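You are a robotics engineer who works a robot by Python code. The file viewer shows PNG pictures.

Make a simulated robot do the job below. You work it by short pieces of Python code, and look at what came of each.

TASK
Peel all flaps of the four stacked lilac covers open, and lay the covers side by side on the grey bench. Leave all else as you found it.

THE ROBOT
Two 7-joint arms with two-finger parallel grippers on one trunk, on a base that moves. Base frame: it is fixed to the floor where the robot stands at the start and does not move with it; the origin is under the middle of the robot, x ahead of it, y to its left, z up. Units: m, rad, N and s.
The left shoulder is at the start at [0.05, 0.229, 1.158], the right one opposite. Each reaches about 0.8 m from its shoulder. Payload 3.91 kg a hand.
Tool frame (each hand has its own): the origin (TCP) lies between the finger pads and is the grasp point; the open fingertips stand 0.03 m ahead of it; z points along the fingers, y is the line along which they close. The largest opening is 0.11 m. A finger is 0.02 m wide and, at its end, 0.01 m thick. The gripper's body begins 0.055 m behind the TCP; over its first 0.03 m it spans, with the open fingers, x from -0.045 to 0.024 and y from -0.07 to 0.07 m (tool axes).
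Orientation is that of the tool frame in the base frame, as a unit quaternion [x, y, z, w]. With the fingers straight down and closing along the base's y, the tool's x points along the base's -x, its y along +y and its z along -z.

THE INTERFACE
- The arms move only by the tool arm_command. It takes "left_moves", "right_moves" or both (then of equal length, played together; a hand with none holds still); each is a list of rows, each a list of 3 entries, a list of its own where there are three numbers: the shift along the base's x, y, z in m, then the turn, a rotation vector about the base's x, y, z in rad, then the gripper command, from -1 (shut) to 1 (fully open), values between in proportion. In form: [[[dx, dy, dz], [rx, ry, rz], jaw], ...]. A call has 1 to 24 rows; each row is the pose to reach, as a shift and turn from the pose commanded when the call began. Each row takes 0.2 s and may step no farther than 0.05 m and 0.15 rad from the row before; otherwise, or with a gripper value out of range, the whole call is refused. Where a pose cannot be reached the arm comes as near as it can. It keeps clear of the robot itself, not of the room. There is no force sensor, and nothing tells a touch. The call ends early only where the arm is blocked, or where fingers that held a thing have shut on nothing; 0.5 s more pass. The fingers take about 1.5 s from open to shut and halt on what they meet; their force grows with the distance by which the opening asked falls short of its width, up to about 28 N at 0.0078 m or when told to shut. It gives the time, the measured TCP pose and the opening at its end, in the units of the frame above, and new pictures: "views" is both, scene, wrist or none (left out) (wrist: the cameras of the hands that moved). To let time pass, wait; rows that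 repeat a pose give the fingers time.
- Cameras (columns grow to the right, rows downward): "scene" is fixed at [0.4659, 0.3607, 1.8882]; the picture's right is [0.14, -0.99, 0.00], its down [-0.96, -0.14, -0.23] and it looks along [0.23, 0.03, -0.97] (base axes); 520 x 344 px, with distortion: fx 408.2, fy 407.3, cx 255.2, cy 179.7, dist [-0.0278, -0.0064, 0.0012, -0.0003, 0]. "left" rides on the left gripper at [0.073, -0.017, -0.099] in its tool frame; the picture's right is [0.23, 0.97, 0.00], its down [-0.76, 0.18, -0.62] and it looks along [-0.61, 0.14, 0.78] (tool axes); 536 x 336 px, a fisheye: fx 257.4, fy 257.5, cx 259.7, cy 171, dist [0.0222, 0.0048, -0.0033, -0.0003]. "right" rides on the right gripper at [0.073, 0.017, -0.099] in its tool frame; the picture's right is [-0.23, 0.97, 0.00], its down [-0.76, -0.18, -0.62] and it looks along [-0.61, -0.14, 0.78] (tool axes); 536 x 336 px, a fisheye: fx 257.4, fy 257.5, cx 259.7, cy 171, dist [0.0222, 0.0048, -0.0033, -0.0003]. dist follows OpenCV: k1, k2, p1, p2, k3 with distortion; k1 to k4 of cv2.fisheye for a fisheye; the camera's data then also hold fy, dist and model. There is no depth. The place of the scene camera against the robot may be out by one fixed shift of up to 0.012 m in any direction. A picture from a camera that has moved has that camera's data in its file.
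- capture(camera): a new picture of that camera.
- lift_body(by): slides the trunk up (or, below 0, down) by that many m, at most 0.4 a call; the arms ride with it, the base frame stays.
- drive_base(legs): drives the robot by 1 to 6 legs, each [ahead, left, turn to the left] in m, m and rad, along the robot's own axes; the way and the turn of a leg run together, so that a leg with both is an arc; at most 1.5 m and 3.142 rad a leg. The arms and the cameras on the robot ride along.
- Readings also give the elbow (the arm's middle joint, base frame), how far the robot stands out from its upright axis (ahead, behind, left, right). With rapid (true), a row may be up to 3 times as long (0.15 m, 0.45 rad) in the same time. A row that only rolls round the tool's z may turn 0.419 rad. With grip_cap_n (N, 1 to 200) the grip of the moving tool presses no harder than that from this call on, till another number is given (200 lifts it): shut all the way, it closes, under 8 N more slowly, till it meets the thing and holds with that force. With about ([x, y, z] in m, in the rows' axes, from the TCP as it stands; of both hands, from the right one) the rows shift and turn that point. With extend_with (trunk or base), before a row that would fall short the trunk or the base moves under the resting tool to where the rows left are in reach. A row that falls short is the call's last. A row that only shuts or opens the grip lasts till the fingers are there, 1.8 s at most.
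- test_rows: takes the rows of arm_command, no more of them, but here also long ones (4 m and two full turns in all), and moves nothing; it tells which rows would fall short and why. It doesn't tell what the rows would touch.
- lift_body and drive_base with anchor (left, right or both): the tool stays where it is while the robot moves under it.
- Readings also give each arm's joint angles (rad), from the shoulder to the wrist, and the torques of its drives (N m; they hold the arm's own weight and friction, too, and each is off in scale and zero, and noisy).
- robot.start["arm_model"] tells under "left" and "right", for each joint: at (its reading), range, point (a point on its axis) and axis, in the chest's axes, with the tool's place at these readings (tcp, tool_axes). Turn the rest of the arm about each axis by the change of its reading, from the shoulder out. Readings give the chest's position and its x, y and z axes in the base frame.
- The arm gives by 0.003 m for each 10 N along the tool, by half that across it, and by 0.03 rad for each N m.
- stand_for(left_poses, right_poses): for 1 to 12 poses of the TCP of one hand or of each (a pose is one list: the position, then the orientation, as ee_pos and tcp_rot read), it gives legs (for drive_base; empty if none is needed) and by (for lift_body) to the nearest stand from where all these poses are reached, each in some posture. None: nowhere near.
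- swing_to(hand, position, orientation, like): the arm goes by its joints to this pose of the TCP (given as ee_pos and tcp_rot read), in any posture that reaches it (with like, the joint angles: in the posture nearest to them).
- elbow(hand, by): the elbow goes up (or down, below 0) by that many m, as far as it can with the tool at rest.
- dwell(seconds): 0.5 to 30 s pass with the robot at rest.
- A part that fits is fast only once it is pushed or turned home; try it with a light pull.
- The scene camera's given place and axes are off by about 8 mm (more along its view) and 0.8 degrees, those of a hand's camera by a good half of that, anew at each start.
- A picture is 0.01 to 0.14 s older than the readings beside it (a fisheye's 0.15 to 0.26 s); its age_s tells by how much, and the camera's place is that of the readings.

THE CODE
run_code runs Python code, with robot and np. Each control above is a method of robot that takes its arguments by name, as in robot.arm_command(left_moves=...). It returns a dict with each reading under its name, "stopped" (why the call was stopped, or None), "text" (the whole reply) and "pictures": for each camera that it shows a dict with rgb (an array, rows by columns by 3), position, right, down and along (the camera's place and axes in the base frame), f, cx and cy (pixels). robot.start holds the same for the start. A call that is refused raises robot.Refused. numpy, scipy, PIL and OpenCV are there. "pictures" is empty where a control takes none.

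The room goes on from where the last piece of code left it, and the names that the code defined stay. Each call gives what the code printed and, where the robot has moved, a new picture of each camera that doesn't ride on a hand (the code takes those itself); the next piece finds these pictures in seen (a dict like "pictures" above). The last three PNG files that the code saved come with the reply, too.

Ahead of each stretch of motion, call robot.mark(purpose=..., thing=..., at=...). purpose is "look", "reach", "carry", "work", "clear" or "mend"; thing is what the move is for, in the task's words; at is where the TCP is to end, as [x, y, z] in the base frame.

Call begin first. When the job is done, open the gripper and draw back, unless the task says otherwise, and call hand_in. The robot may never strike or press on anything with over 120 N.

Request:
begin()

```text
The code runs in /workdir/runs/start0.
time_s: 0.0
left_ee_pos: [0.3128, 0.2764, 1.0308]
left_tcp_rot: [-0.001, 1.0, 0.0, 0.0]
left_gripper_width: 0.1099
left_joint angles: [-0.328, 2.124, 0.405, 2.346, -1.168, 1.232, -2.236]
left_joint torques: [7.71, 6.94, 4.47, -2.32, -0.01, -0.04, -0.03]
left_elbow: [0.1199, 0.4887, 1.3116]
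right_ee_pos: [0.3529, 0.0051, 1.0833]
right_tcp_rot: [0.0, 1.0, 0.0, 0.0]
right_gripper_width: 0.1102
right_joint angles: [1.78, 0.264, -1.412, 1.848, -1.314, 1.717, -1.522]
right_joint torques: [17.79, 0.66, 5.2, -0.98, -0.04, 0.01, 0.08]
right_elbow: [0.349, -0.2917, 1.227]
trunk travel left (down, up): [-0.378, 0.125]
robot x, y, heading: [-0.0027, -0.0027, -0.0]
stands out: [0.412, 0.295, 0.562, 0.345]
chest position: [-0.0008, -0.0003, 1.158]
chest axes: [[1.0, 0.0, 0.0], [0.0, 1.0, 0.0], [0.0, 0.0, 1.0]]
at 0 s; pictures: scene
```

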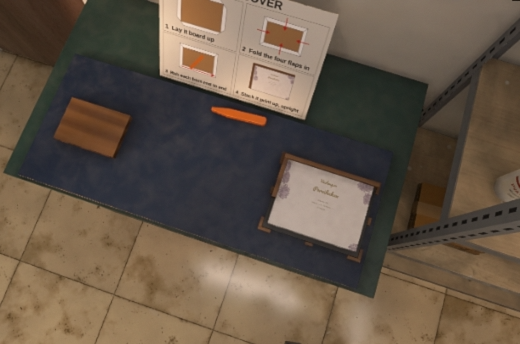

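```python
from PIL import Image
import cv2
print(robot.start.keys())
print(robot.start['text'])
def save(p,name,s=2):
    im=Image.fromarray(p['rgb']); im=im.resize((im.width*s,im.height*s),Image.LANCZOS); im.save(name)
P={}
for c in ['scene','left','right']:
    r=robot.capture(camera=c)
    P[c]=r['pictures'][c]
    save(P[c],c+'.png',3 if c=='scene' else 2)
    print({k:v for k,v in P[c].items() if k!='rgb'})
print(robot.start['arm_model'])
print([m for m in dir(robot) if not m.startswith('_')])
```

```text
dict_keys(['stopped', 'text', 'time_s', 'left_ee_pos', 'left_tcp_rot', 'left_gripper_width', 'left_joint angles', 'left_joint torques', 'left_elbow', 'right_ee_pos', 'right_tcp_rot', 'right_gripper_width', 'right_joint angles', 'right_joint torques', 'right_elbow', 'trunk travel left (down, up)', 'robot x, y, heading', 'stands out', 'chest position', 'chest axes', 'pictures', 'arm_model'])
time_s: 0.0
left_ee_pos: [0.3128, 0.2764, 1.0308]
left_tcp_rot: [-0.001, 1.0, 0.0, 0.0]
left_gripper_width: 0.1099
left_joint angles: [-0.328, 2.124, 0.405, 2.346, -1.168, 1.232, -2.236]
left_joint torques: [7.71, 6.94, 4.47, -2.32, -0.01, -0.04, -0.03]
left_elbow: [0.1199, 0.4887, 1.3116]
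right_ee_pos: [0.3529, 0.0051, 1.0833]
right_tcp_rot: [0.0, 1.0, 0.0, 0.0]
right_gripper_width: 0.1102
right_joint angles: [1.78, 0.264, -1.412, 1.848, -1.314, 1.717, -1.522]
right_joint torques: [17.79, 0.66, 5.2, -0.98, -0.04, 0.01, 0.08]
right_elbow: [0.349, -0.2917, 1.227]
trunk travel left (down, up): [-0.378, 0.125]
robot x, y, heading: [-0.0027, -0.0027, -0.0]
stands out: [0.412, 0.295, 0.562, 0.345]
chest position: [-0.0008, -0.0003, 1.158]
chest axes: [[1.0, 0.0, 0.0], [0.0, 1.0, 0.0], [0.0, 0.0, 1.0]]
{'position': array([0.4659, 0.3607, 1.8882]), 'right': array([ 0.1433, -0.9897,  0.    ]), 'down': array([-0.9634, -0.1395, -0.229 ]), 'along': array([ 0.2267,  0.0328, -0.9734]), 'f': 408.2, 'cx': 255.2, 'cy': 179.7, 'fy': 407.3, 'dist': array([-0.0278, -0.0064,  0.0012, -0.0003,  0.    ]), 'model': 'radial', 'age_s': 0.092}
{'position': array([0.2392, 0.2581, 1.1293]), 'right': array([-2.274e-01,  9.738e-01,  9.000e-04]), 'down': array([0.7617, 0.1772, 0.6233]), 'along': array([ 0.6068,  0.1425, -0.782 ]), 'f': 257.4, 'cx': 259.7, 'cy': 171.0, 'fy': 257.5, 'dist': array([ 0.0222,  0.0048, -0.0033, -0.0003]), 'model': 'fisheye', 'age_s': 0.213}
{'position': array([0.2785, 0.0225, 1.1809]), 'right': array([ 2.289e-01,  9.735e-01, -6.000e-04]), 'down': array([ 0.7627, -0.179 ,  0.6215]), 'along': array([ 0.6049, -0.1427, -0.7834]), 'f': 257.4, 'cx': 259.7, 'cy': 171.0, 'fy': 257.5, 'dist': array([ 0.0222,  0.0048, -0.0033, -0.0003]), 'model': 'fisheye', 'age_s': 0.202}
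{'left': {'at': [-0.32795, 2.12354, 0.40561, 2.34485, -1.16675, 1.23203, -2.23524], 'range': [[-1.15192, 2.96706], [-0.40143, 2.56563], [-2.56563, 2.56563], [0.03491, 2.51327], [-2.86234, 2.86234], [-2.00713, 2.00713], [-3.00197, 3.00197]], 'point': [[0.05, 0.1646, 0.0], [0.05, 0.229, 0.0], [0.0657, 0.3081, 0.0462], [0.122, 0.4887, 0.1545], [0.1939, 0.4266, 0.1301], [0.3124, 0.275, 0.0624], [0.3125, 0.275, 0.0074]], 'axis': [[0.0, -1.0, 0.0], [0.9467, 0.0, -0.3222], [-0.1691, -0.8511, -0.4971], [0.1217, 0.4825, -0.8674], [-0.5811, 0.7431, 0.3318], [0.7877, 0.6161, 0.0], [-0.0003, 0.0005, 1.0]], 'slides': [False, False, False, False, False, False, False], 'tcp': [0.3125, 0.2749, -0.1276], 'tool_axes': [[-1.0, 0.0008, -0.0003], [0.0008, 1.0, -0.0005], [0.0003, -0.0005, -1.0]]}, 'right': {'at': [1.78041, 0.26407, -1.41162, 1.84761, -1.31441, 1.71705, -1.52175], 'range': [[-1.15192, 2.96706], [-0.40143, 2.56563], [-2.56563, 2.56563], [0.03491, 2.51327], [-2.86234, 2.86234], [-2.00713, 2.00713], [-3.00197, 3.00197]], 'point': [[0.05, -0.1646, 0.0], [0.05, -0.229, 0.0], [0.1378, -0.2533, 0.0187], [0.3471, -0.2909, 0.0665], [0.3619, -0.1958, 0.0855], [0.3523, 0.0058, 0.1152], [0.3522, 0.0058, 0.0602]], 'axis': [[0.0, -1.0, 0.0], [0.2082, 0.0, -0.9781], [0.9442, -0.2611, 0.2009], [-0.246, -0.1529, 0.9571], [-0.0473, 0.9882, 0.1457], [-0.9989, -0.0479, 0.0006], [-0.0006, -0.0001, -1.0]], 'slides': [False, False, False, False, False, False, False], 'tcp': [0.3521, 0.0058, -0.0748], 'tool_axes': [[-1.0, 0.0011, 0.0006], [0.0011, 1.0, -0.0001], [-0.0006, -0.0001, -1.0]]}}
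['Refused', 'start']
at 0 s; pictures: scene.png, left.png, right.png
```

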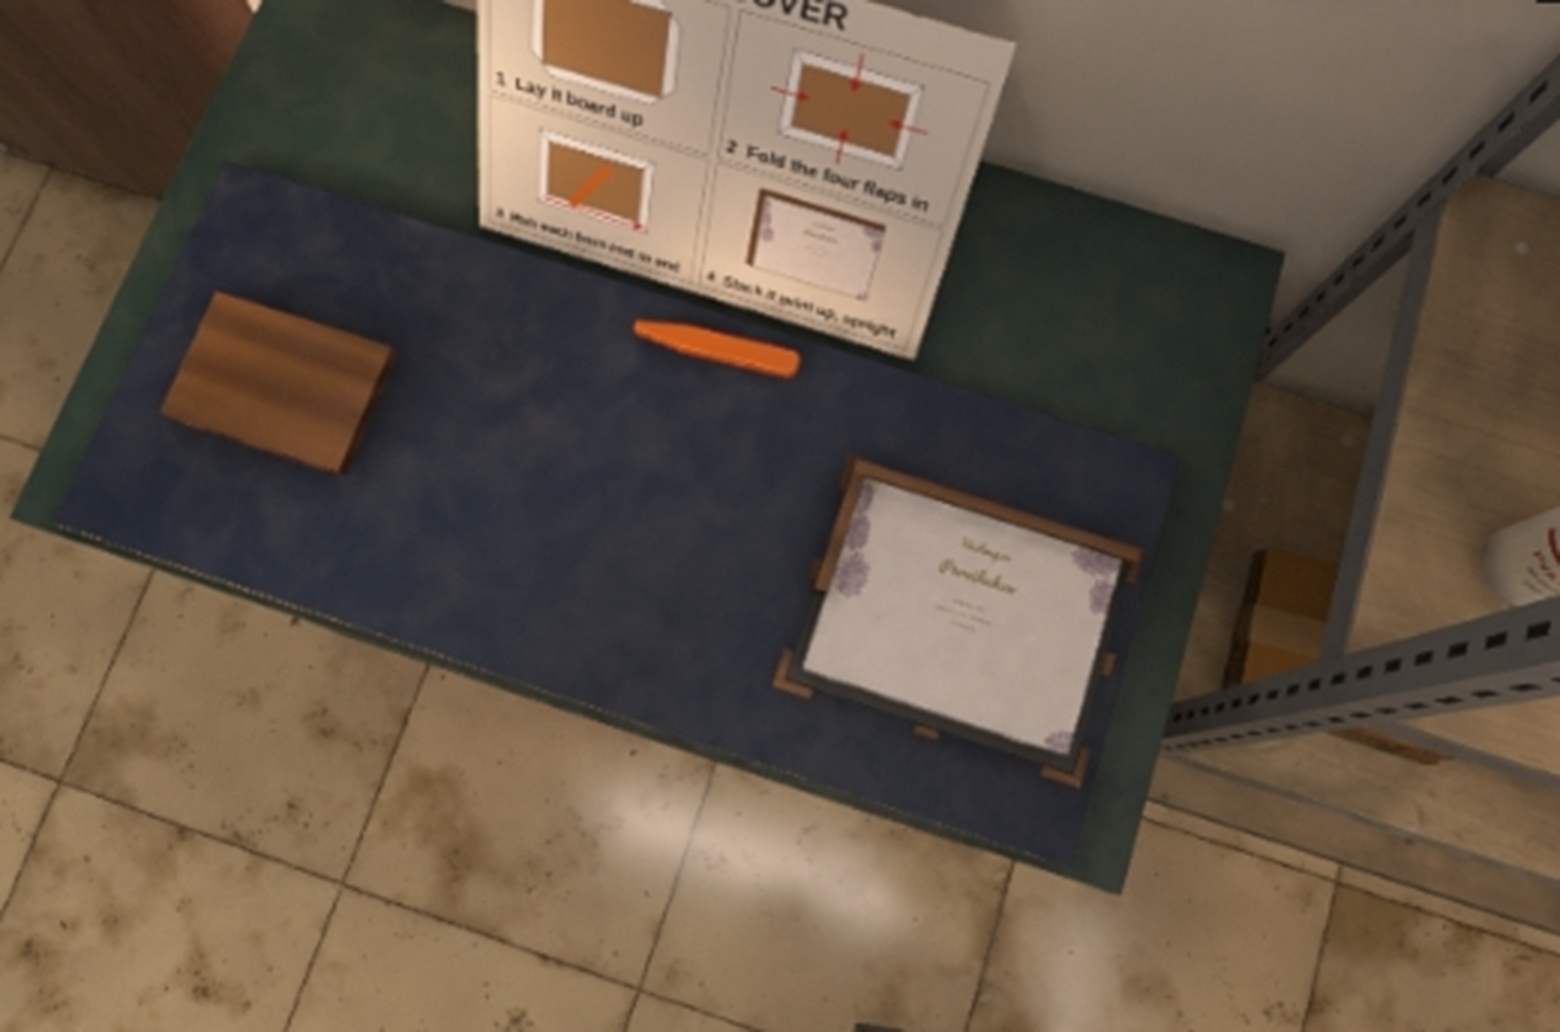

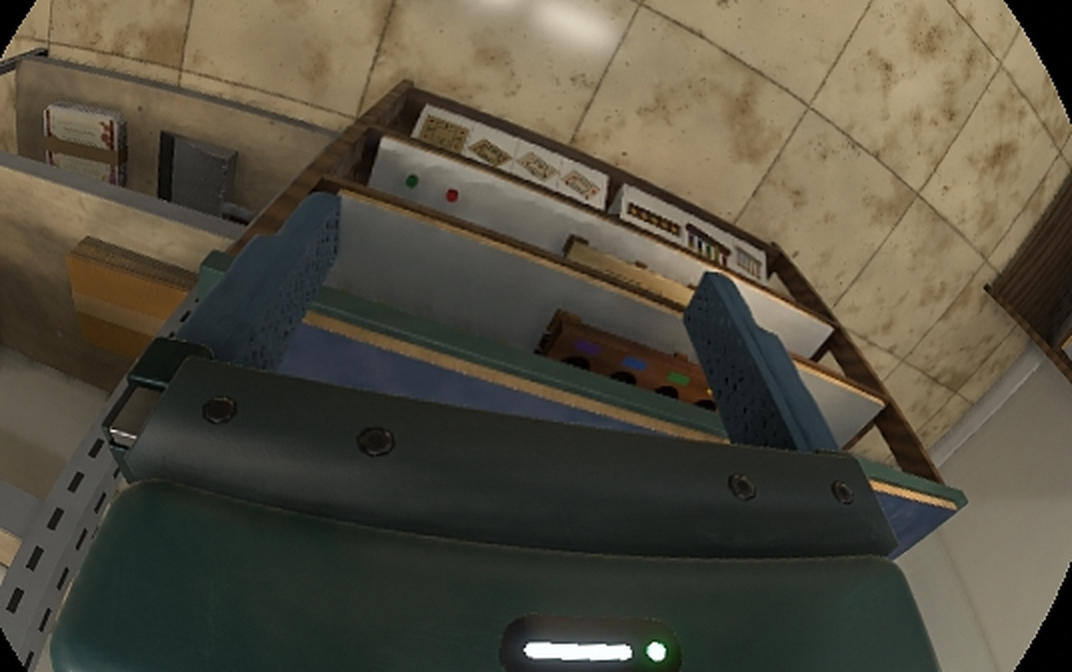

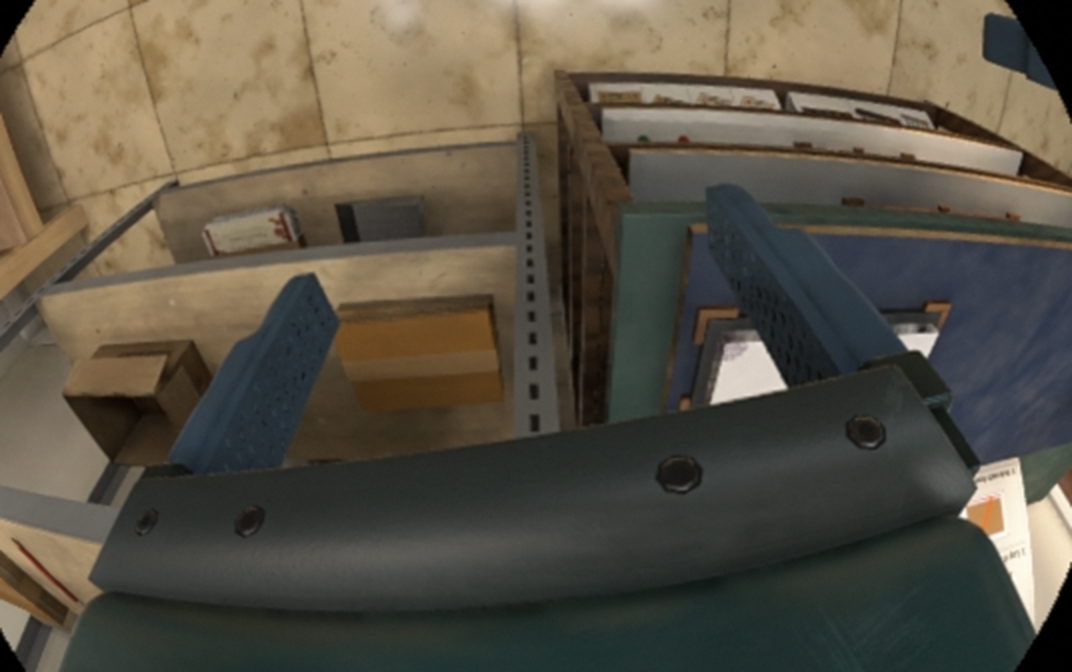

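```python
from scipy.spatial.transform import Rotation as R
def K_of(p): return np.array([[p['f'],0,p['cx']],[0,p.get('fy',p['f']),p['cy']],[0,0,1.]])
def Rc(p): return np.array([p['right'],p['down'],p['along']]).T
def rays(p,uv):
    uv=np.array(uv,float).reshape(-1,1,2)
    if p['model']=='fisheye': n=cv2.fisheye.undistortPoints(uv,K_of(p),np.array(p['dist'],float))
    else: n=cv2.undistortPoints(uv,K_of(p),np.array(p['dist'],float))
    n=n.reshape(-1,2); d=np.c_[n,np.ones(len(n))]@Rc(p).T
    return d/np.linalg.norm(d,axis=1)[:,None]
def onz(p,uv,z):
    d=rays(p,uv); o=np.array(p['position']); t=(z-o[2])/d[:,2]
    return o+d*t[:,None]
def proj(p,X):
    X=np.array(X,float).reshape(-1,3); c=(X-np.array(p['position']))@Rc(p)
    if p['model']=='fisheye':
        r=np.hypot(c[:,0],c[:,1]); th=np.arctan2(r,c[:,2]); k=p['dist']
        td=th*(1+k[0]*th**2+k[1]*th**4+k[2]*th**6+k[3]*th**8)
        s=td/np.maximum(r,1e-9)
        return np.c_[p['f']*c[:,0]*s+p['cx'],p['fy']*c[:,1]*s+p['cy']]
    x=c[:,0]/c[:,2]; y=c[:,1]/c[:,2]; r2=x*x+y*y; k1,k2,p1,p2,k3=p['dist']
    g=1+k1*r2+k2*r2*r2+k3*r2**3
    xd=x*g+2*p1*x*y+p2*(r2+2*x*x); yd=y*g+p1*(r2+2*y*y)+2*p2*x*y
    return np.c_[p['f']*xd+p['cx'],p['fy']*yd+p['cy']]
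def tri(obs):
    A=np.zeros((3,3)); b=np.zeros(3); L=[]
    for p,uv in obs:
        d=rays(p,uv)[0]; o=np.array(p['position']); M=np.eye(3)-np.outer(d,d); A+=M; b+=M@o; L.append((M,o))
    X=np.linalg.solve(A,b)
    return X,[float(np.linalg.norm(M@(X-o))) for M,o in L]
def crop(p,box,name,s=6,rot=False):
    im=Image.fromarray(p['rgb']).crop(box); im=im.resize((im.width*s,im.height*s),Image.BICUBIC)
    if rot: im=im.rotate(180)
    im.save(name)
np.set_printoptions(precision=4,suppress=True)
S0,L0,R0=P['scene'],P['left'],P['right']
# table front right corner, mat corner, tray corners
print(tri([(S0,(1119/3,892/3)),(R0,(622/2,205/2)),(L0,(202/2,262/2))]))
print(tri([(S0,(12/3,517/3)),(L0,(967/2,500/2))]))
print(tri([(S0,(1075/3,866/3)),(R0,(692/2,230/2))]))
print(tri([(S0,(1078/3,786/3)),(R0,(700/2,311/2))]))
print(tri([(S0,(775/3,684/3)),(R0,(950/2,304/2))]))
crop(S0,(240,135,400,275),'a.png',7)
crop(S0,(150,0,350,130),'b.png',6)
```

```text
(array([0.4515, 0.0612, 0.8228]), [0.003775079281511153, 0.006868601478957553, 0.003600103158487037])
(array([0.6337, 1.0809, 0.8206]), [0.0043010074401852024, 0.004301007440185229])
(array([0.4673, 0.1069, 0.8456]), [0.004790790045740402, 0.00479079004574039])
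(array([0.5341, 0.1102, 0.8545]), [0.0017712215803207159, 0.0017712215803205446])
(array([0.5788, 0.3723, 0.8604]), [0.004622265232487218, 0.004622265232487152])
at 0 s; pictures: a.png, b.png
```

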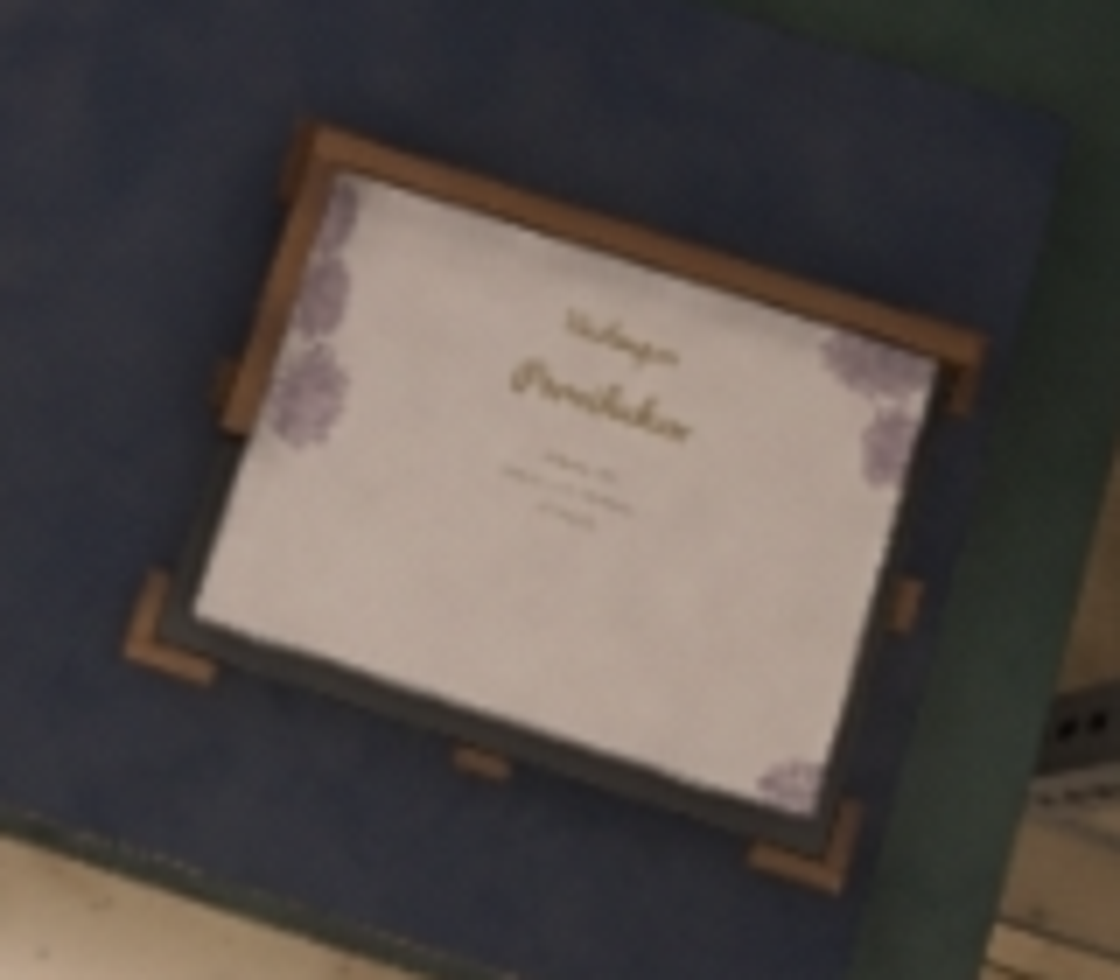

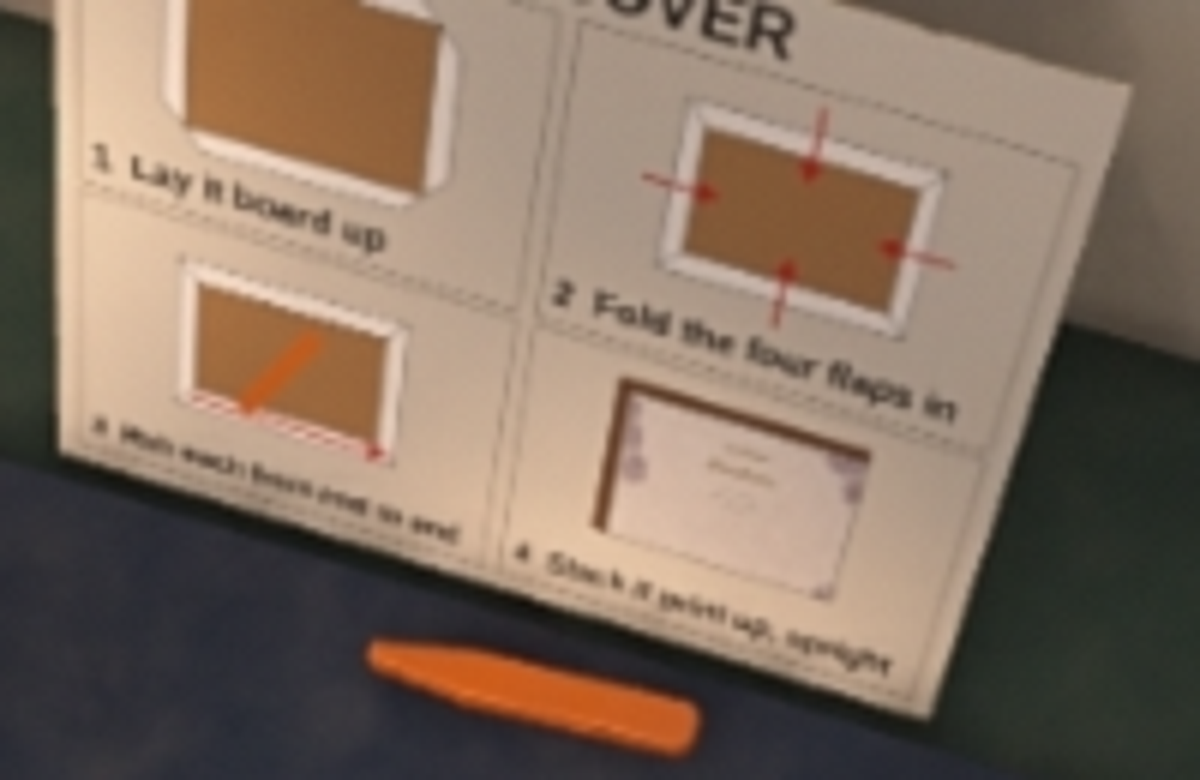

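```python
def ortho(p,z,x0,x1,y0,y1,res=0.001,grid=0.1,name=None,gain=1.0):
    xs=np.arange(x1,x0,-res); ys=np.arange(y1,y0,-res)
    X,Y=np.meshgrid(xs,ys,indexing='ij')
    uv=proj(p,np.c_[X.ravel(),Y.ravel(),np.full(X.size,z)]).astype(np.float32)
    im=cv2.remap(p['rgb'],uv[:,0].reshape(X.shape),uv[:,1].reshape(X.shape),cv2.INTER_CUBIC)
    im=np.clip(im*gain,0,255).astype(np.uint8)
    if grid:
        ov=im.copy()
        for x in np.arange(np.ceil(x0/grid)*grid,x1,grid):
            r=int(round((x1-x)/res)); cv2.line(ov,(0,r),(im.shape[1],r),(0,255,255),1); cv2.putText(im,'%.2f'%x,(2,r-2),0,0.4,(255,255,0),1);cv2.putText(ov,'%.2f'%x,(2,r-2),0,0.4,(255,255,0),1)
        for y in np.arange(np.ceil(y0/grid)*grid,y1,grid):
            c=int(round((y1-y)/res)); cv2.line(ov,(c,0),(c,im.shape[0]),(0,255,255),1); cv2.putText(im,'%.2f'%y,(c+2,12),0,0.4,(255,255,0),1);cv2.putText(ov,'%.2f'%y,(c+2,12),0,0.4,(255,255,0),1)
        im=cv2.addWeighted(im,0.75,ov,0.25,0)
    if name: Image.fromarray(im).save(name)
    return im
ortho(S0,0.84,0.3,1.35,-0.2,1.3,name='a.png',gain=1.5)
crop(L0,(0,0,536,336),'b.png',3,True)
crop(R0,(0,0,536,336),'c.png',3,True)
```

```text
at 0 s; pictures: a.png, b.png, c.png
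```

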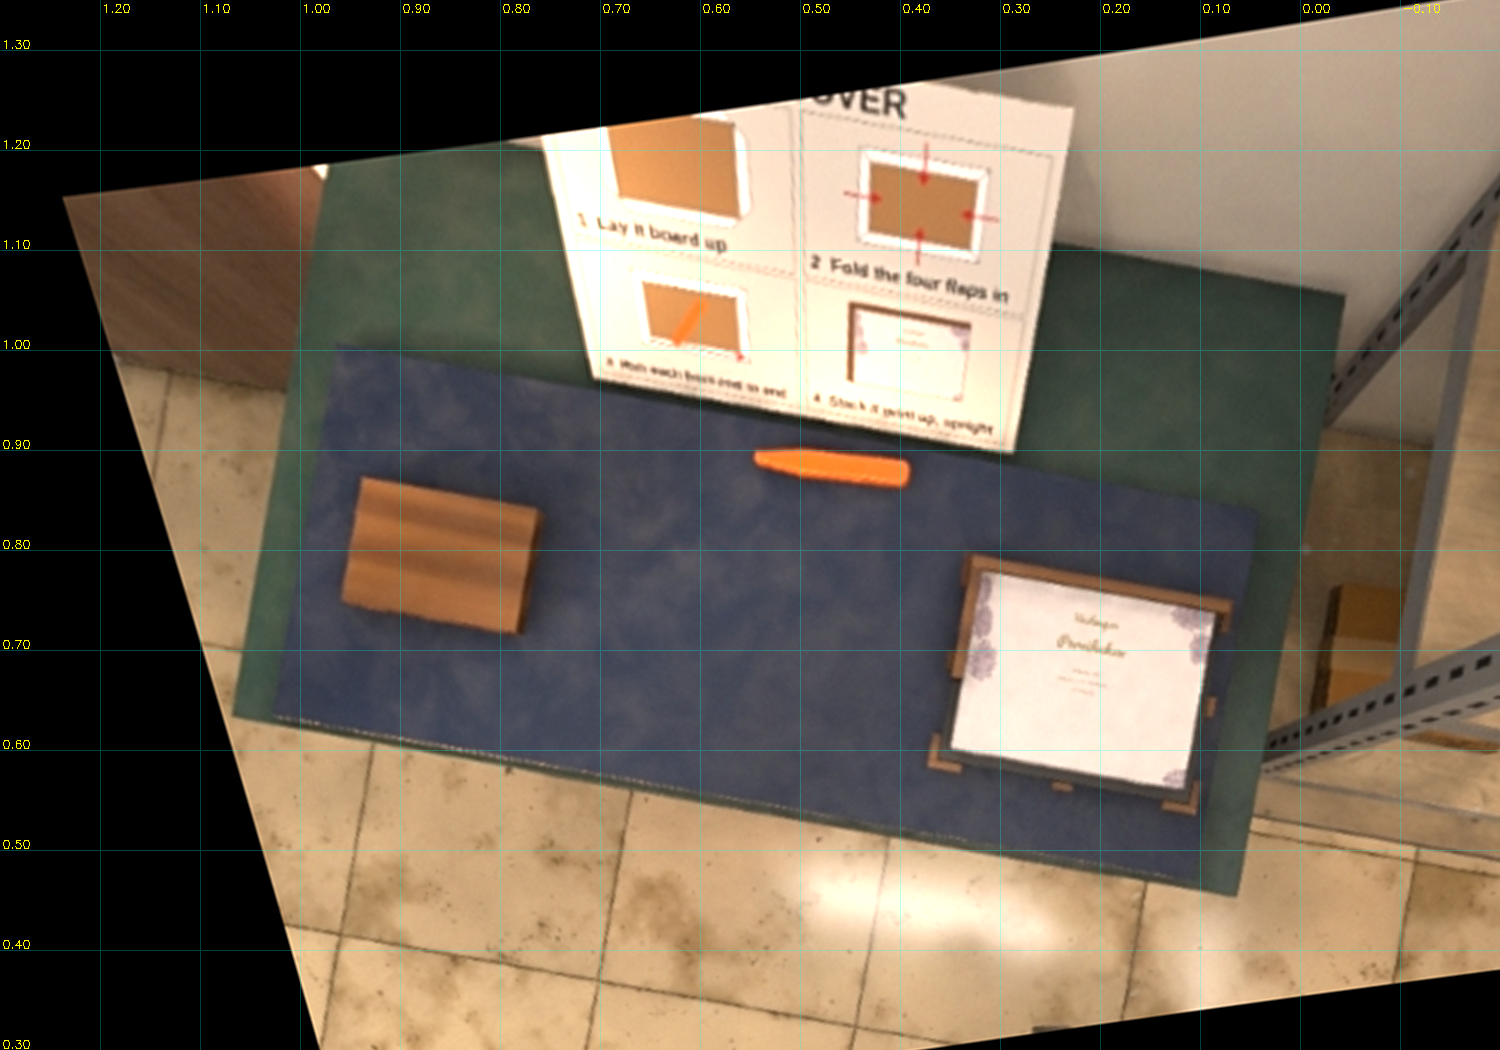

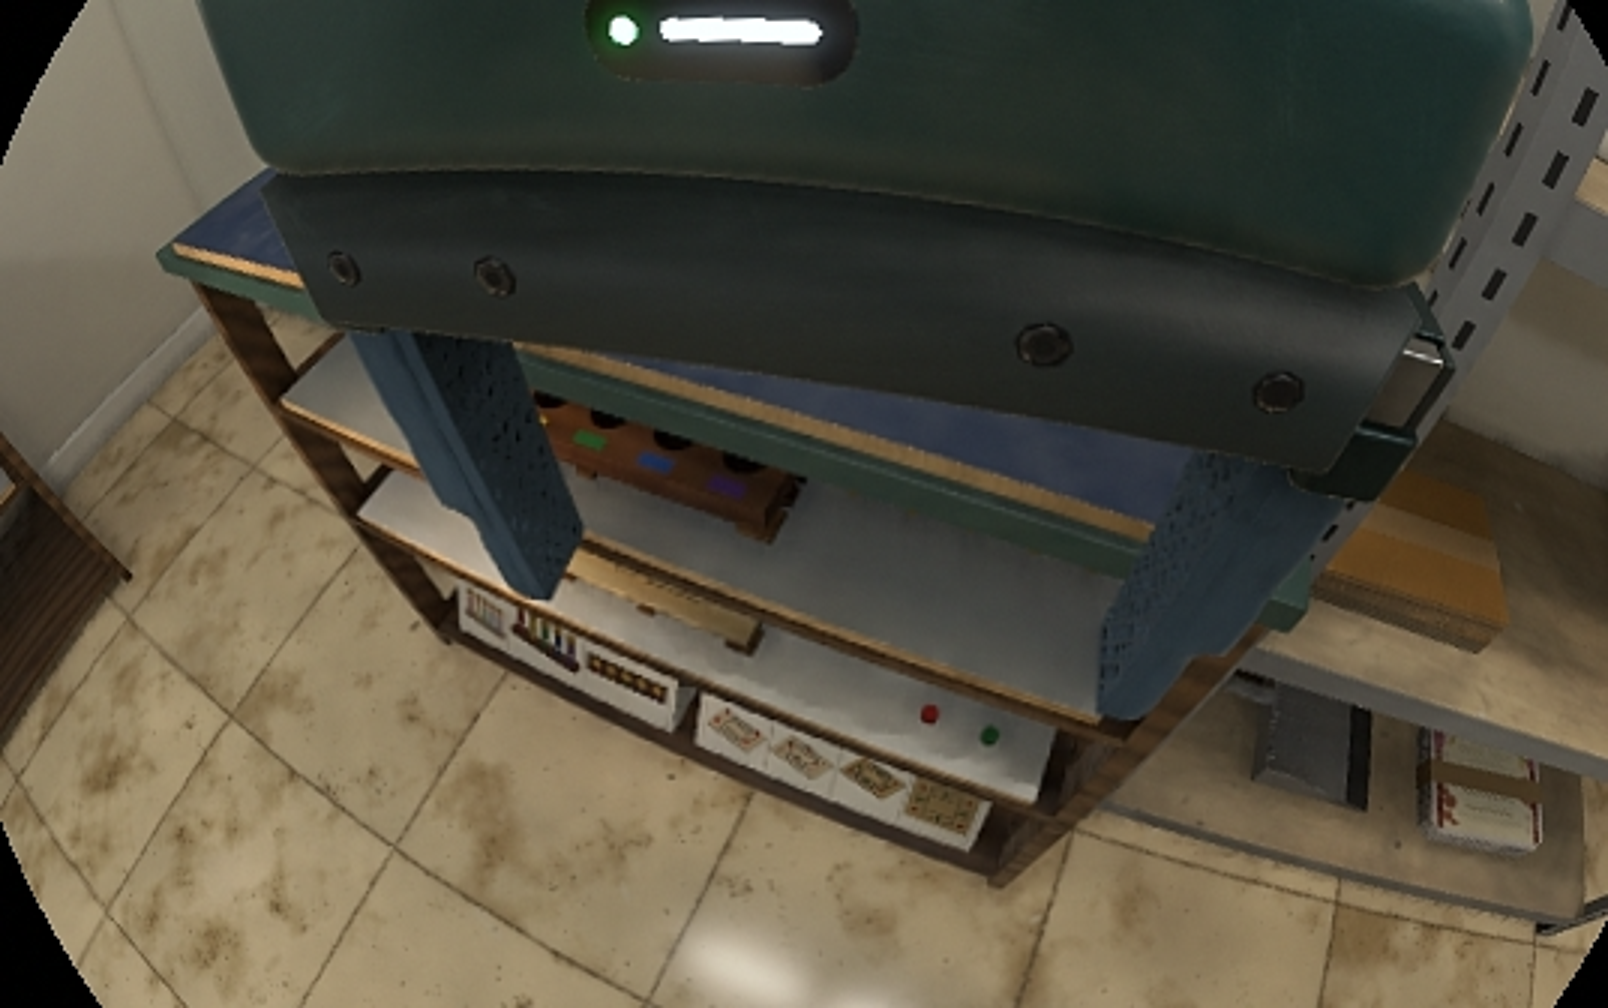

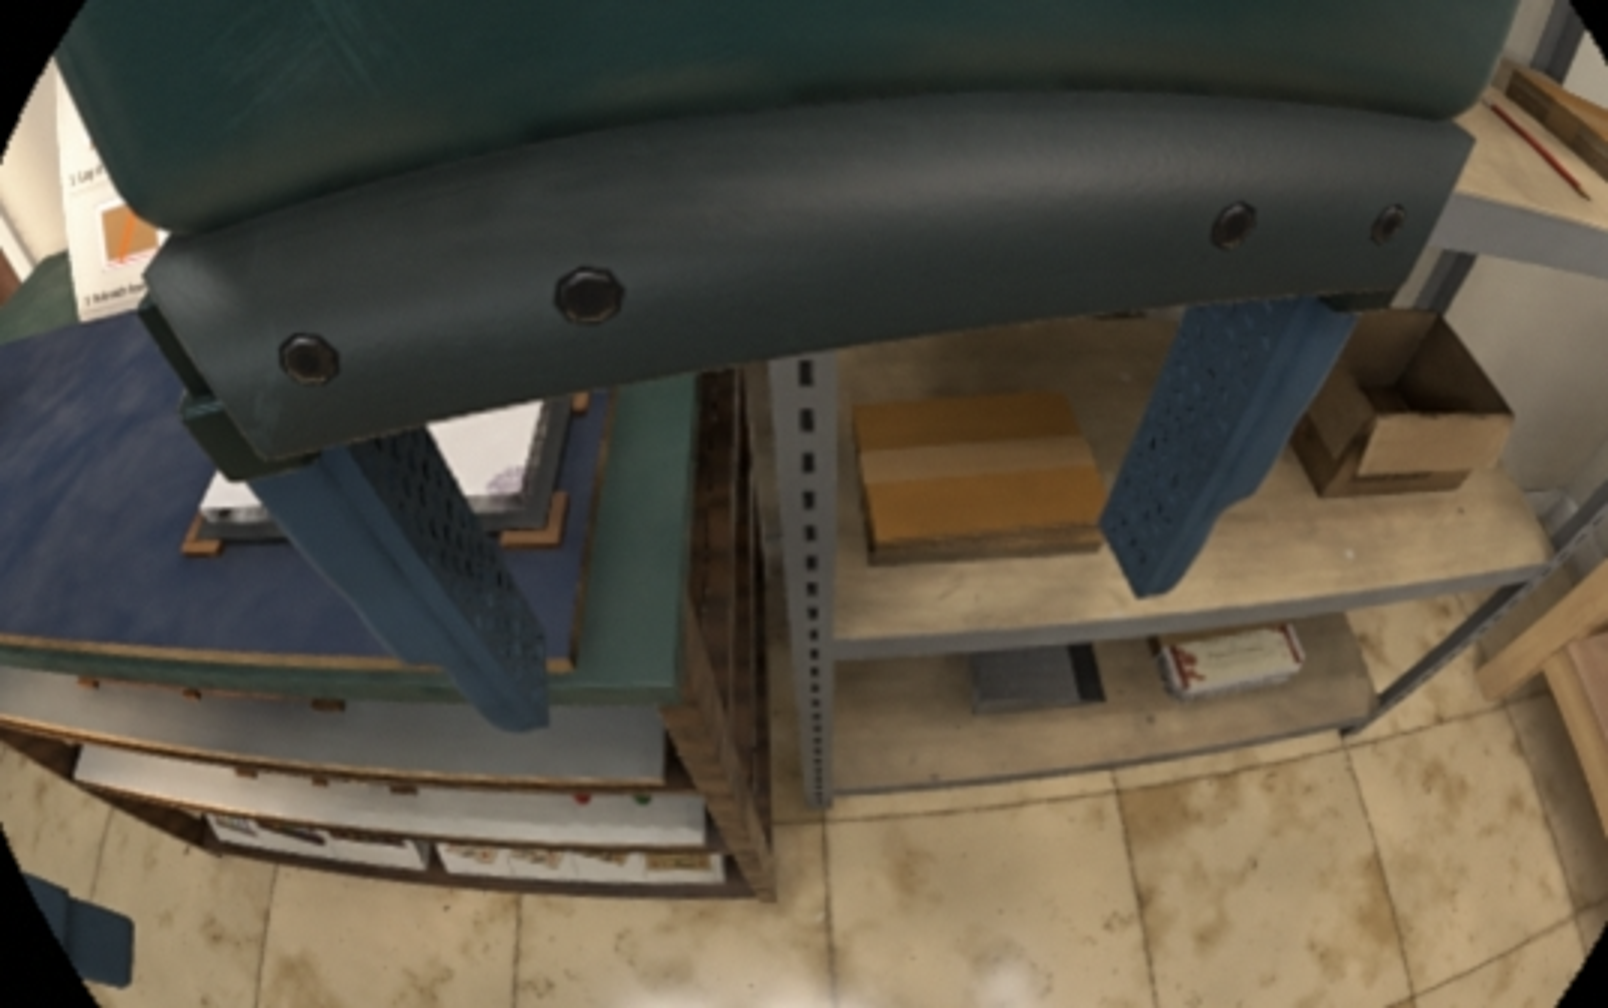

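```python
ST=dict(robot.start)
def upd(r):
    for k,v in r.items():
        if k not in('pictures','text'): ST[k]=v
    return r
def pose(h): return np.array(ST[h+'_ee_pos'],float),R.from_quat(ST[h+'_tcp_rot'])
CMD={h:[pose(h)[0],pose(h)[1],1.0] for h in('left','right')}
def jaw(w): return float(np.clip(w/0.11*2-1,-1,1))
def plan(wl=None,wr=None,dp=0.045,dr=0.14):
    # waypoints: (pos|None, Rot|None, jaw|None); both lists same length
    W={'left':wl,'right':wr}; hs=[h for h in W if W[h]]
    cur={h:list(CMD[h]) for h in hs}; out={h:[] for h in hs}
    for i in range(len(W[hs[0]])):
        tg={};n=1
        for h in hs:
            w=W[h][i]; t=[np.array(w[0],float) if w[0] is not None else cur[h][0], w[1] if w[1] is not None else cur[h][1], w[2] if w[2] is not None else cur[h][2]]
            d=w[3] if len(w)>3 else dp
            tg[h]=t; n=max(n,int(np.ceil(np.linalg.norm(t[0]-cur[h][0])/d-1e-9)),int(np.ceil((t[1]*cur[h][1].inv()).magnitude()/dr-1e-9)))
        for h in hs:
            t=tg[h];c=cur[h];rv=(t[1]*c[1].inv()).as_rotvec()
            for k in range(1,n+1):
                s=k/n; out[h].append((c[0]+s*(t[0]-c[0]),R.from_rotvec(rv*s)*c[1],c[2]+s*(t[2]-c[2])))
            cur[h]=t
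    return out
def rows_of(h,seq):
    p0,r0,_=CMD[h]
    return [[(p-p0).tolist(),(r*r0.inv()).as_rotvec().tolist(),float(np.clip(j,-1,1))] for p,r,j in seq]
def status(hs=('left','right')):
    for h in hs:
        p,r=pose(h)
        print(h,'pos',p,'err',(p-CMD[h][0]).round(4),'rerr',(r*CMD[h][1].inv()).as_rotvec().round(3),'w',ST[h+'_gripper_width'],'\n   q',ST[h+'_joint angles'],'tau',ST[h+'_joint torques'],'elb',ST[h+'_elbow'])
    print('t',ST['time_s'],'base',ST['robot x, y, heading'],'chest',ST['chest position'])
def run(out,quiet=False,**kw):
    hs=list(out); n=len(out[hs[0]]); nc=int(np.ceil(n/24)); sz=int(np.ceil(n/nc))
    for a in range(0,n,sz):
        r=upd(robot.arm_command(**{h+'_moves':rows_of(h,out[h][a:a+sz]) for h in hs},**kw))
        for h in hs: CMD[h]=list(out[h][a:a+sz][-1])
        if r['stopped']:
            print('STOPPED',r['stopped']); print(r['text'])
            for h in hs: CMD[h][0],CMD[h][1]=pose(h)
            return r
    if not quiet: status(hs)
    return r
def go(wl=None,wr=None,dp=0.045,dr=0.14,**kw): return run(plan(wl,wr,dp,dr),**kw)
def test(wl=None,wr=None):
    out=plan(wl,wr,10,10)
    r=robot.test_rows(**{h+'_moves':rows_of(h,out[h]) for h in out}); print(r['text']); return r
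def cap(c): return robot.capture(camera=c)['pictures'][c]
DOWN=R.from_quat([0,1,0,0])
def Rz(a): return R.from_euler('z',a,degrees=True)
def Ry(a): return R.from_euler('y',a,degrees=True)
def Rx(a): return R.from_euler('x',a,degrees=True)
# shelf post
d1=rays(S0,[(1400/3,690/3)])[0]; d2=rays(R0,[(535/2,400/2)])[0]
t=np.linalg.solve(np.c_[d1[:2],-d2[:2]],(R0['position']-S0['position'])[:2]); print('post',S0['position'][:2]+t[0]*d1[:2])
print(onz(R0,[(525/2,135/2),(178/2,183/2),(82/2,212/2)],0),onz(L0,[(987/2,288/2),(1035/2,350/2),(935/2,445/2)],0))
wl=[([0.28,0.33,1.05],Rz(100)*Ry(-50)*DOWN,None)]; wr=[([0.30,-0.15,1.08],Rz(-100)*Ry(-50)*DOWN,None)]
test(wl,wr)
```

```text
post [ 0.6116 -0.0411]
[[ 0.5997 -0.0404  0.    ]
 [ 0.4394 -0.9721  0.    ]
 [ 0.3816 -1.3927  0.    ]] [[0.5173 1.9824 0.    ]
 [0.6603 2.6117 0.    ]
 [1.2699 2.4376 0.    ]]
every row is in reach
at 0 s; pictures: scene
```

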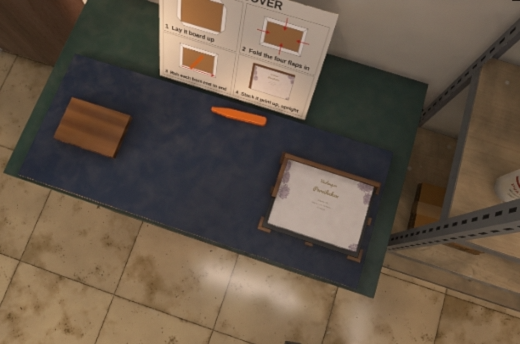

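```python
wl=[([0.28,0.45,1.08],Rz(100)*Ry(-50)*DOWN,None)]; wr=[([0.28,-0.30,1.10],Rz(-100)*Ry(-50)*DOWN,None)]
r=test(wl,wr)
robot.mark(purpose='look',thing='grey bench',at=[0.28,0.45,1.08])
go(wl,wr)
L1=cap('left');R1=cap('right')
crop(L1,(0,0,536,336),'b.png',3,True)
crop(R1,(0,0,536,336),'c.png',3,True)
```

```text
every row is in reach
left pos [0.28   0.4484 1.0794] err [ 0.     -0.0016 -0.0006] rerr [0.002 0.001 0.001] w 0.1099 
   q [-0.154, 2.368, 0.016, 2.356, -1.578, 1.649, -0.557] tau [6.6, 8.21, 3.56, -2.66, -0.37, 0.58, -0.06] elb [0.1026, 0.4423, 1.3739]
right pos [ 0.2805 -0.2997  1.1032] err [0.0005 0.0003 0.0032] rerr [ 0.004  0.003 -0.002] w 0.1102 
   q [2.52, 0.672, -2.313, 2.342, -1.155, 1.958, -0.126] tau [12.57, -2.44, 2.95, -1.49, -0.21, 0.78, 0.12] elb [0.2088, -0.4089, 1.3573]
t 3.3 base [-0.0027, -0.0027, -0.0] chest [0.0004, 0.0014, 1.1579]
at 3 s; pictures: scene, b.png, c.png
```

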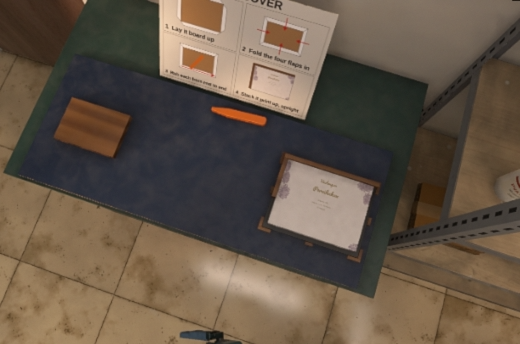

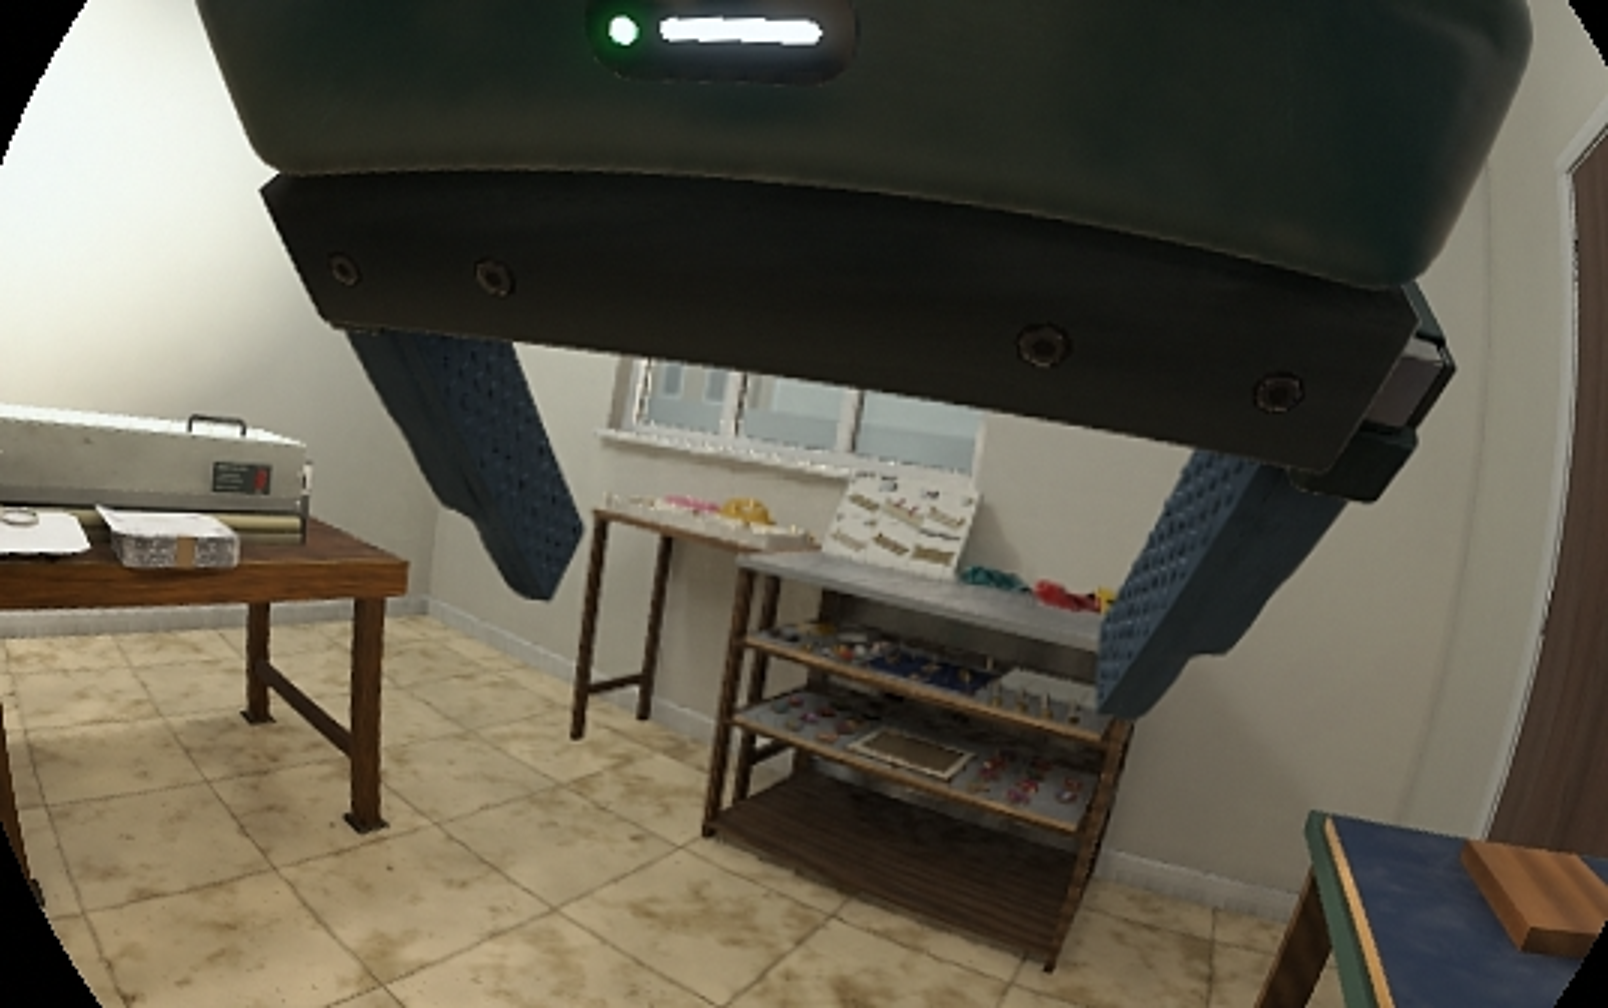

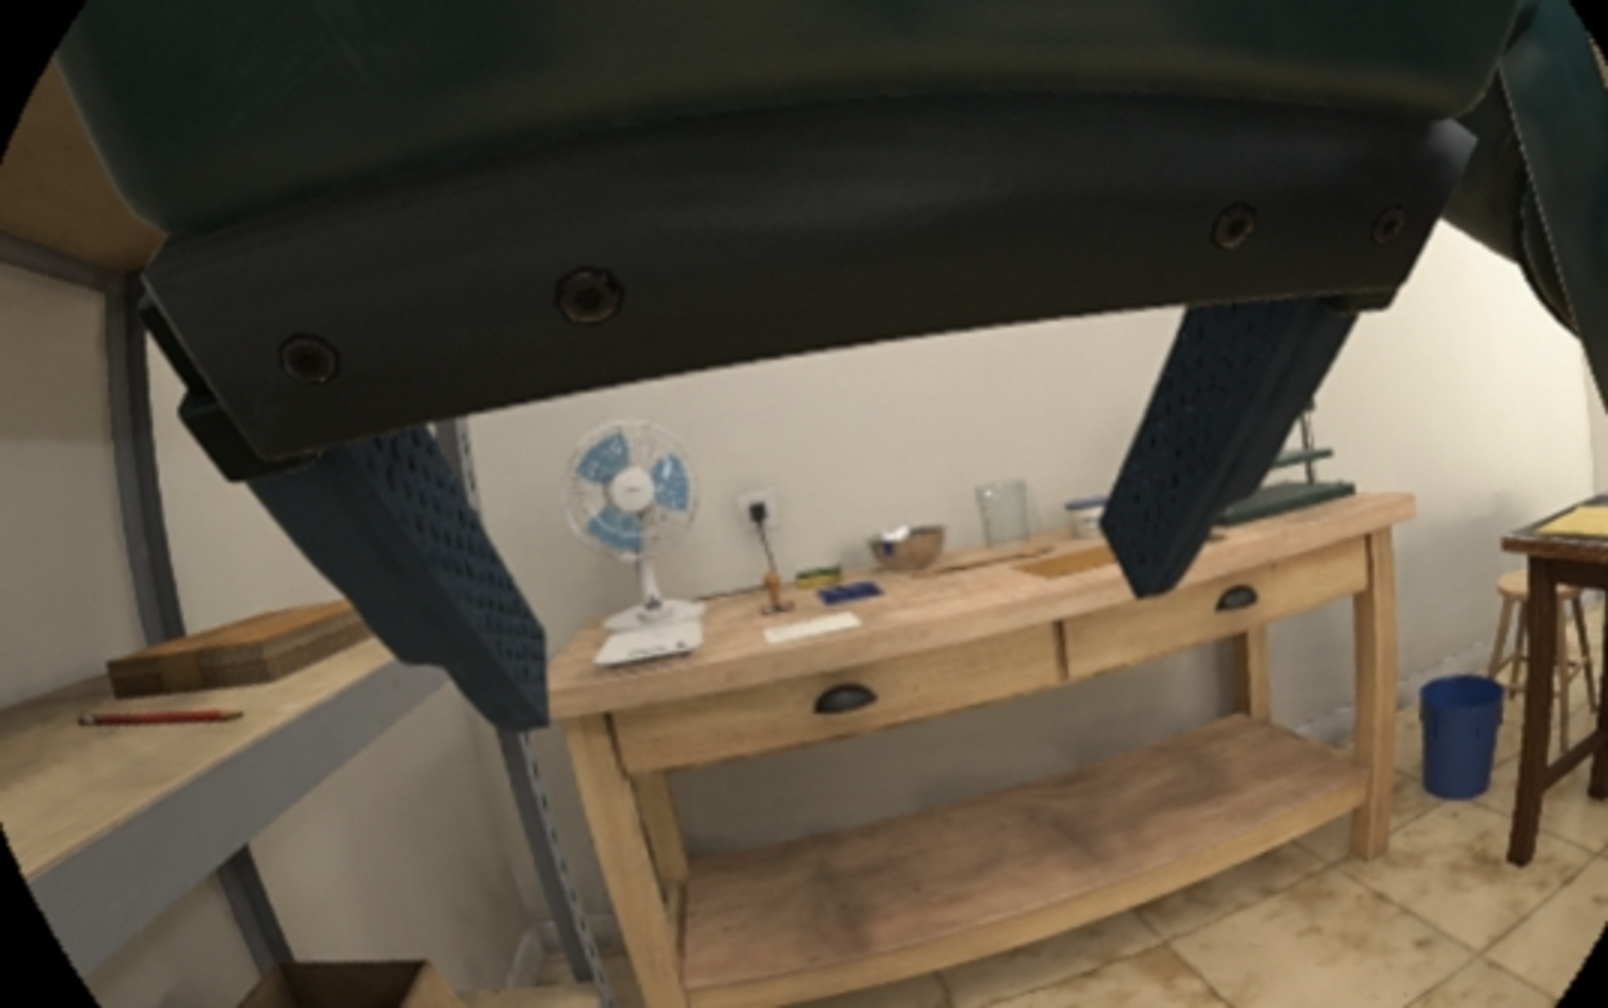

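```python
def rot3(u,v,s=3): return (535.5-u/s, 335.5-v/s)
def pin(p,look,f=900,W=1400,H=900,up=(0,0,1),name=None,gain=1.0):
    o=np.array(p['position']); a=np.array(look,float)-o; a/=np.linalg.norm(a); r=np.cross(a,up); r/=np.linalg.norm(r); d=np.cross(a,r)
    U,V=np.meshgrid(np.arange(W),np.arange(H))
    X=o+((U.ravel()-W/2)/f)[:,None]*r+((V.ravel()-H/2)/f)[:,None]*d+a
    uv=proj(p,X).astype(np.float32)
    im=cv2.remap(p['rgb'],uv[:,0].reshape(H,W),uv[:,1].reshape(H,W),cv2.INTER_CUBIC)
    im=np.clip(im*gain,0,255).astype(np.uint8)
    if name: Image.fromarray(im).save(name)
    return dict(rgb=im,position=o,right=r,down=d,along=a,f=f,fy=f,cx=W/2,cy=H/2,dist=np.zeros(5),model='radial')
print('feet',onz(L1,[rot3(706,835),rot3(1050,969),rot3(578,738),rot3(365,828),rot3(258,720),rot3(35,890)],0))
print('top',onz(L1,[rot3(737,557),rot3(1098,637),rot3(822,556),rot3(957,580),rot3(965,584),rot3(1060,610)],0.825))
print('right',onz(R1,[rot3(1370,858),rot3(1520,862),rot3(1455,797)],0))
v=pin(L1,[0,2.3,0.7],f=1600,name='a.png')
```

```text
feet [[-0.474   2.1958  0.    ]
 [ 0.5255  2.0355  0.    ]
 [-1.1485  2.5022  0.    ]
 [-1.1263  1.517   0.    ]
 [-1.8555  1.6452  0.    ]
 [-1.2973  0.6792  0.    ]]
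top [[-0.474   2.1115  0.825 ]
 [ 0.4271  2.0733  0.825 ]
 [-0.3818  2.5188  0.825 ]
 [ 0.0149  2.6275  0.825 ]
 [ 0.0482  2.5679  0.825 ]
 [ 0.3332  2.4138  0.825 ]]
right [[-1.1502 -1.112   0.    ]
 [-1.3257 -0.7852  0.    ]
 [-1.5228 -1.0792  0.    ]]
at 3 s; pictures: a.png
```

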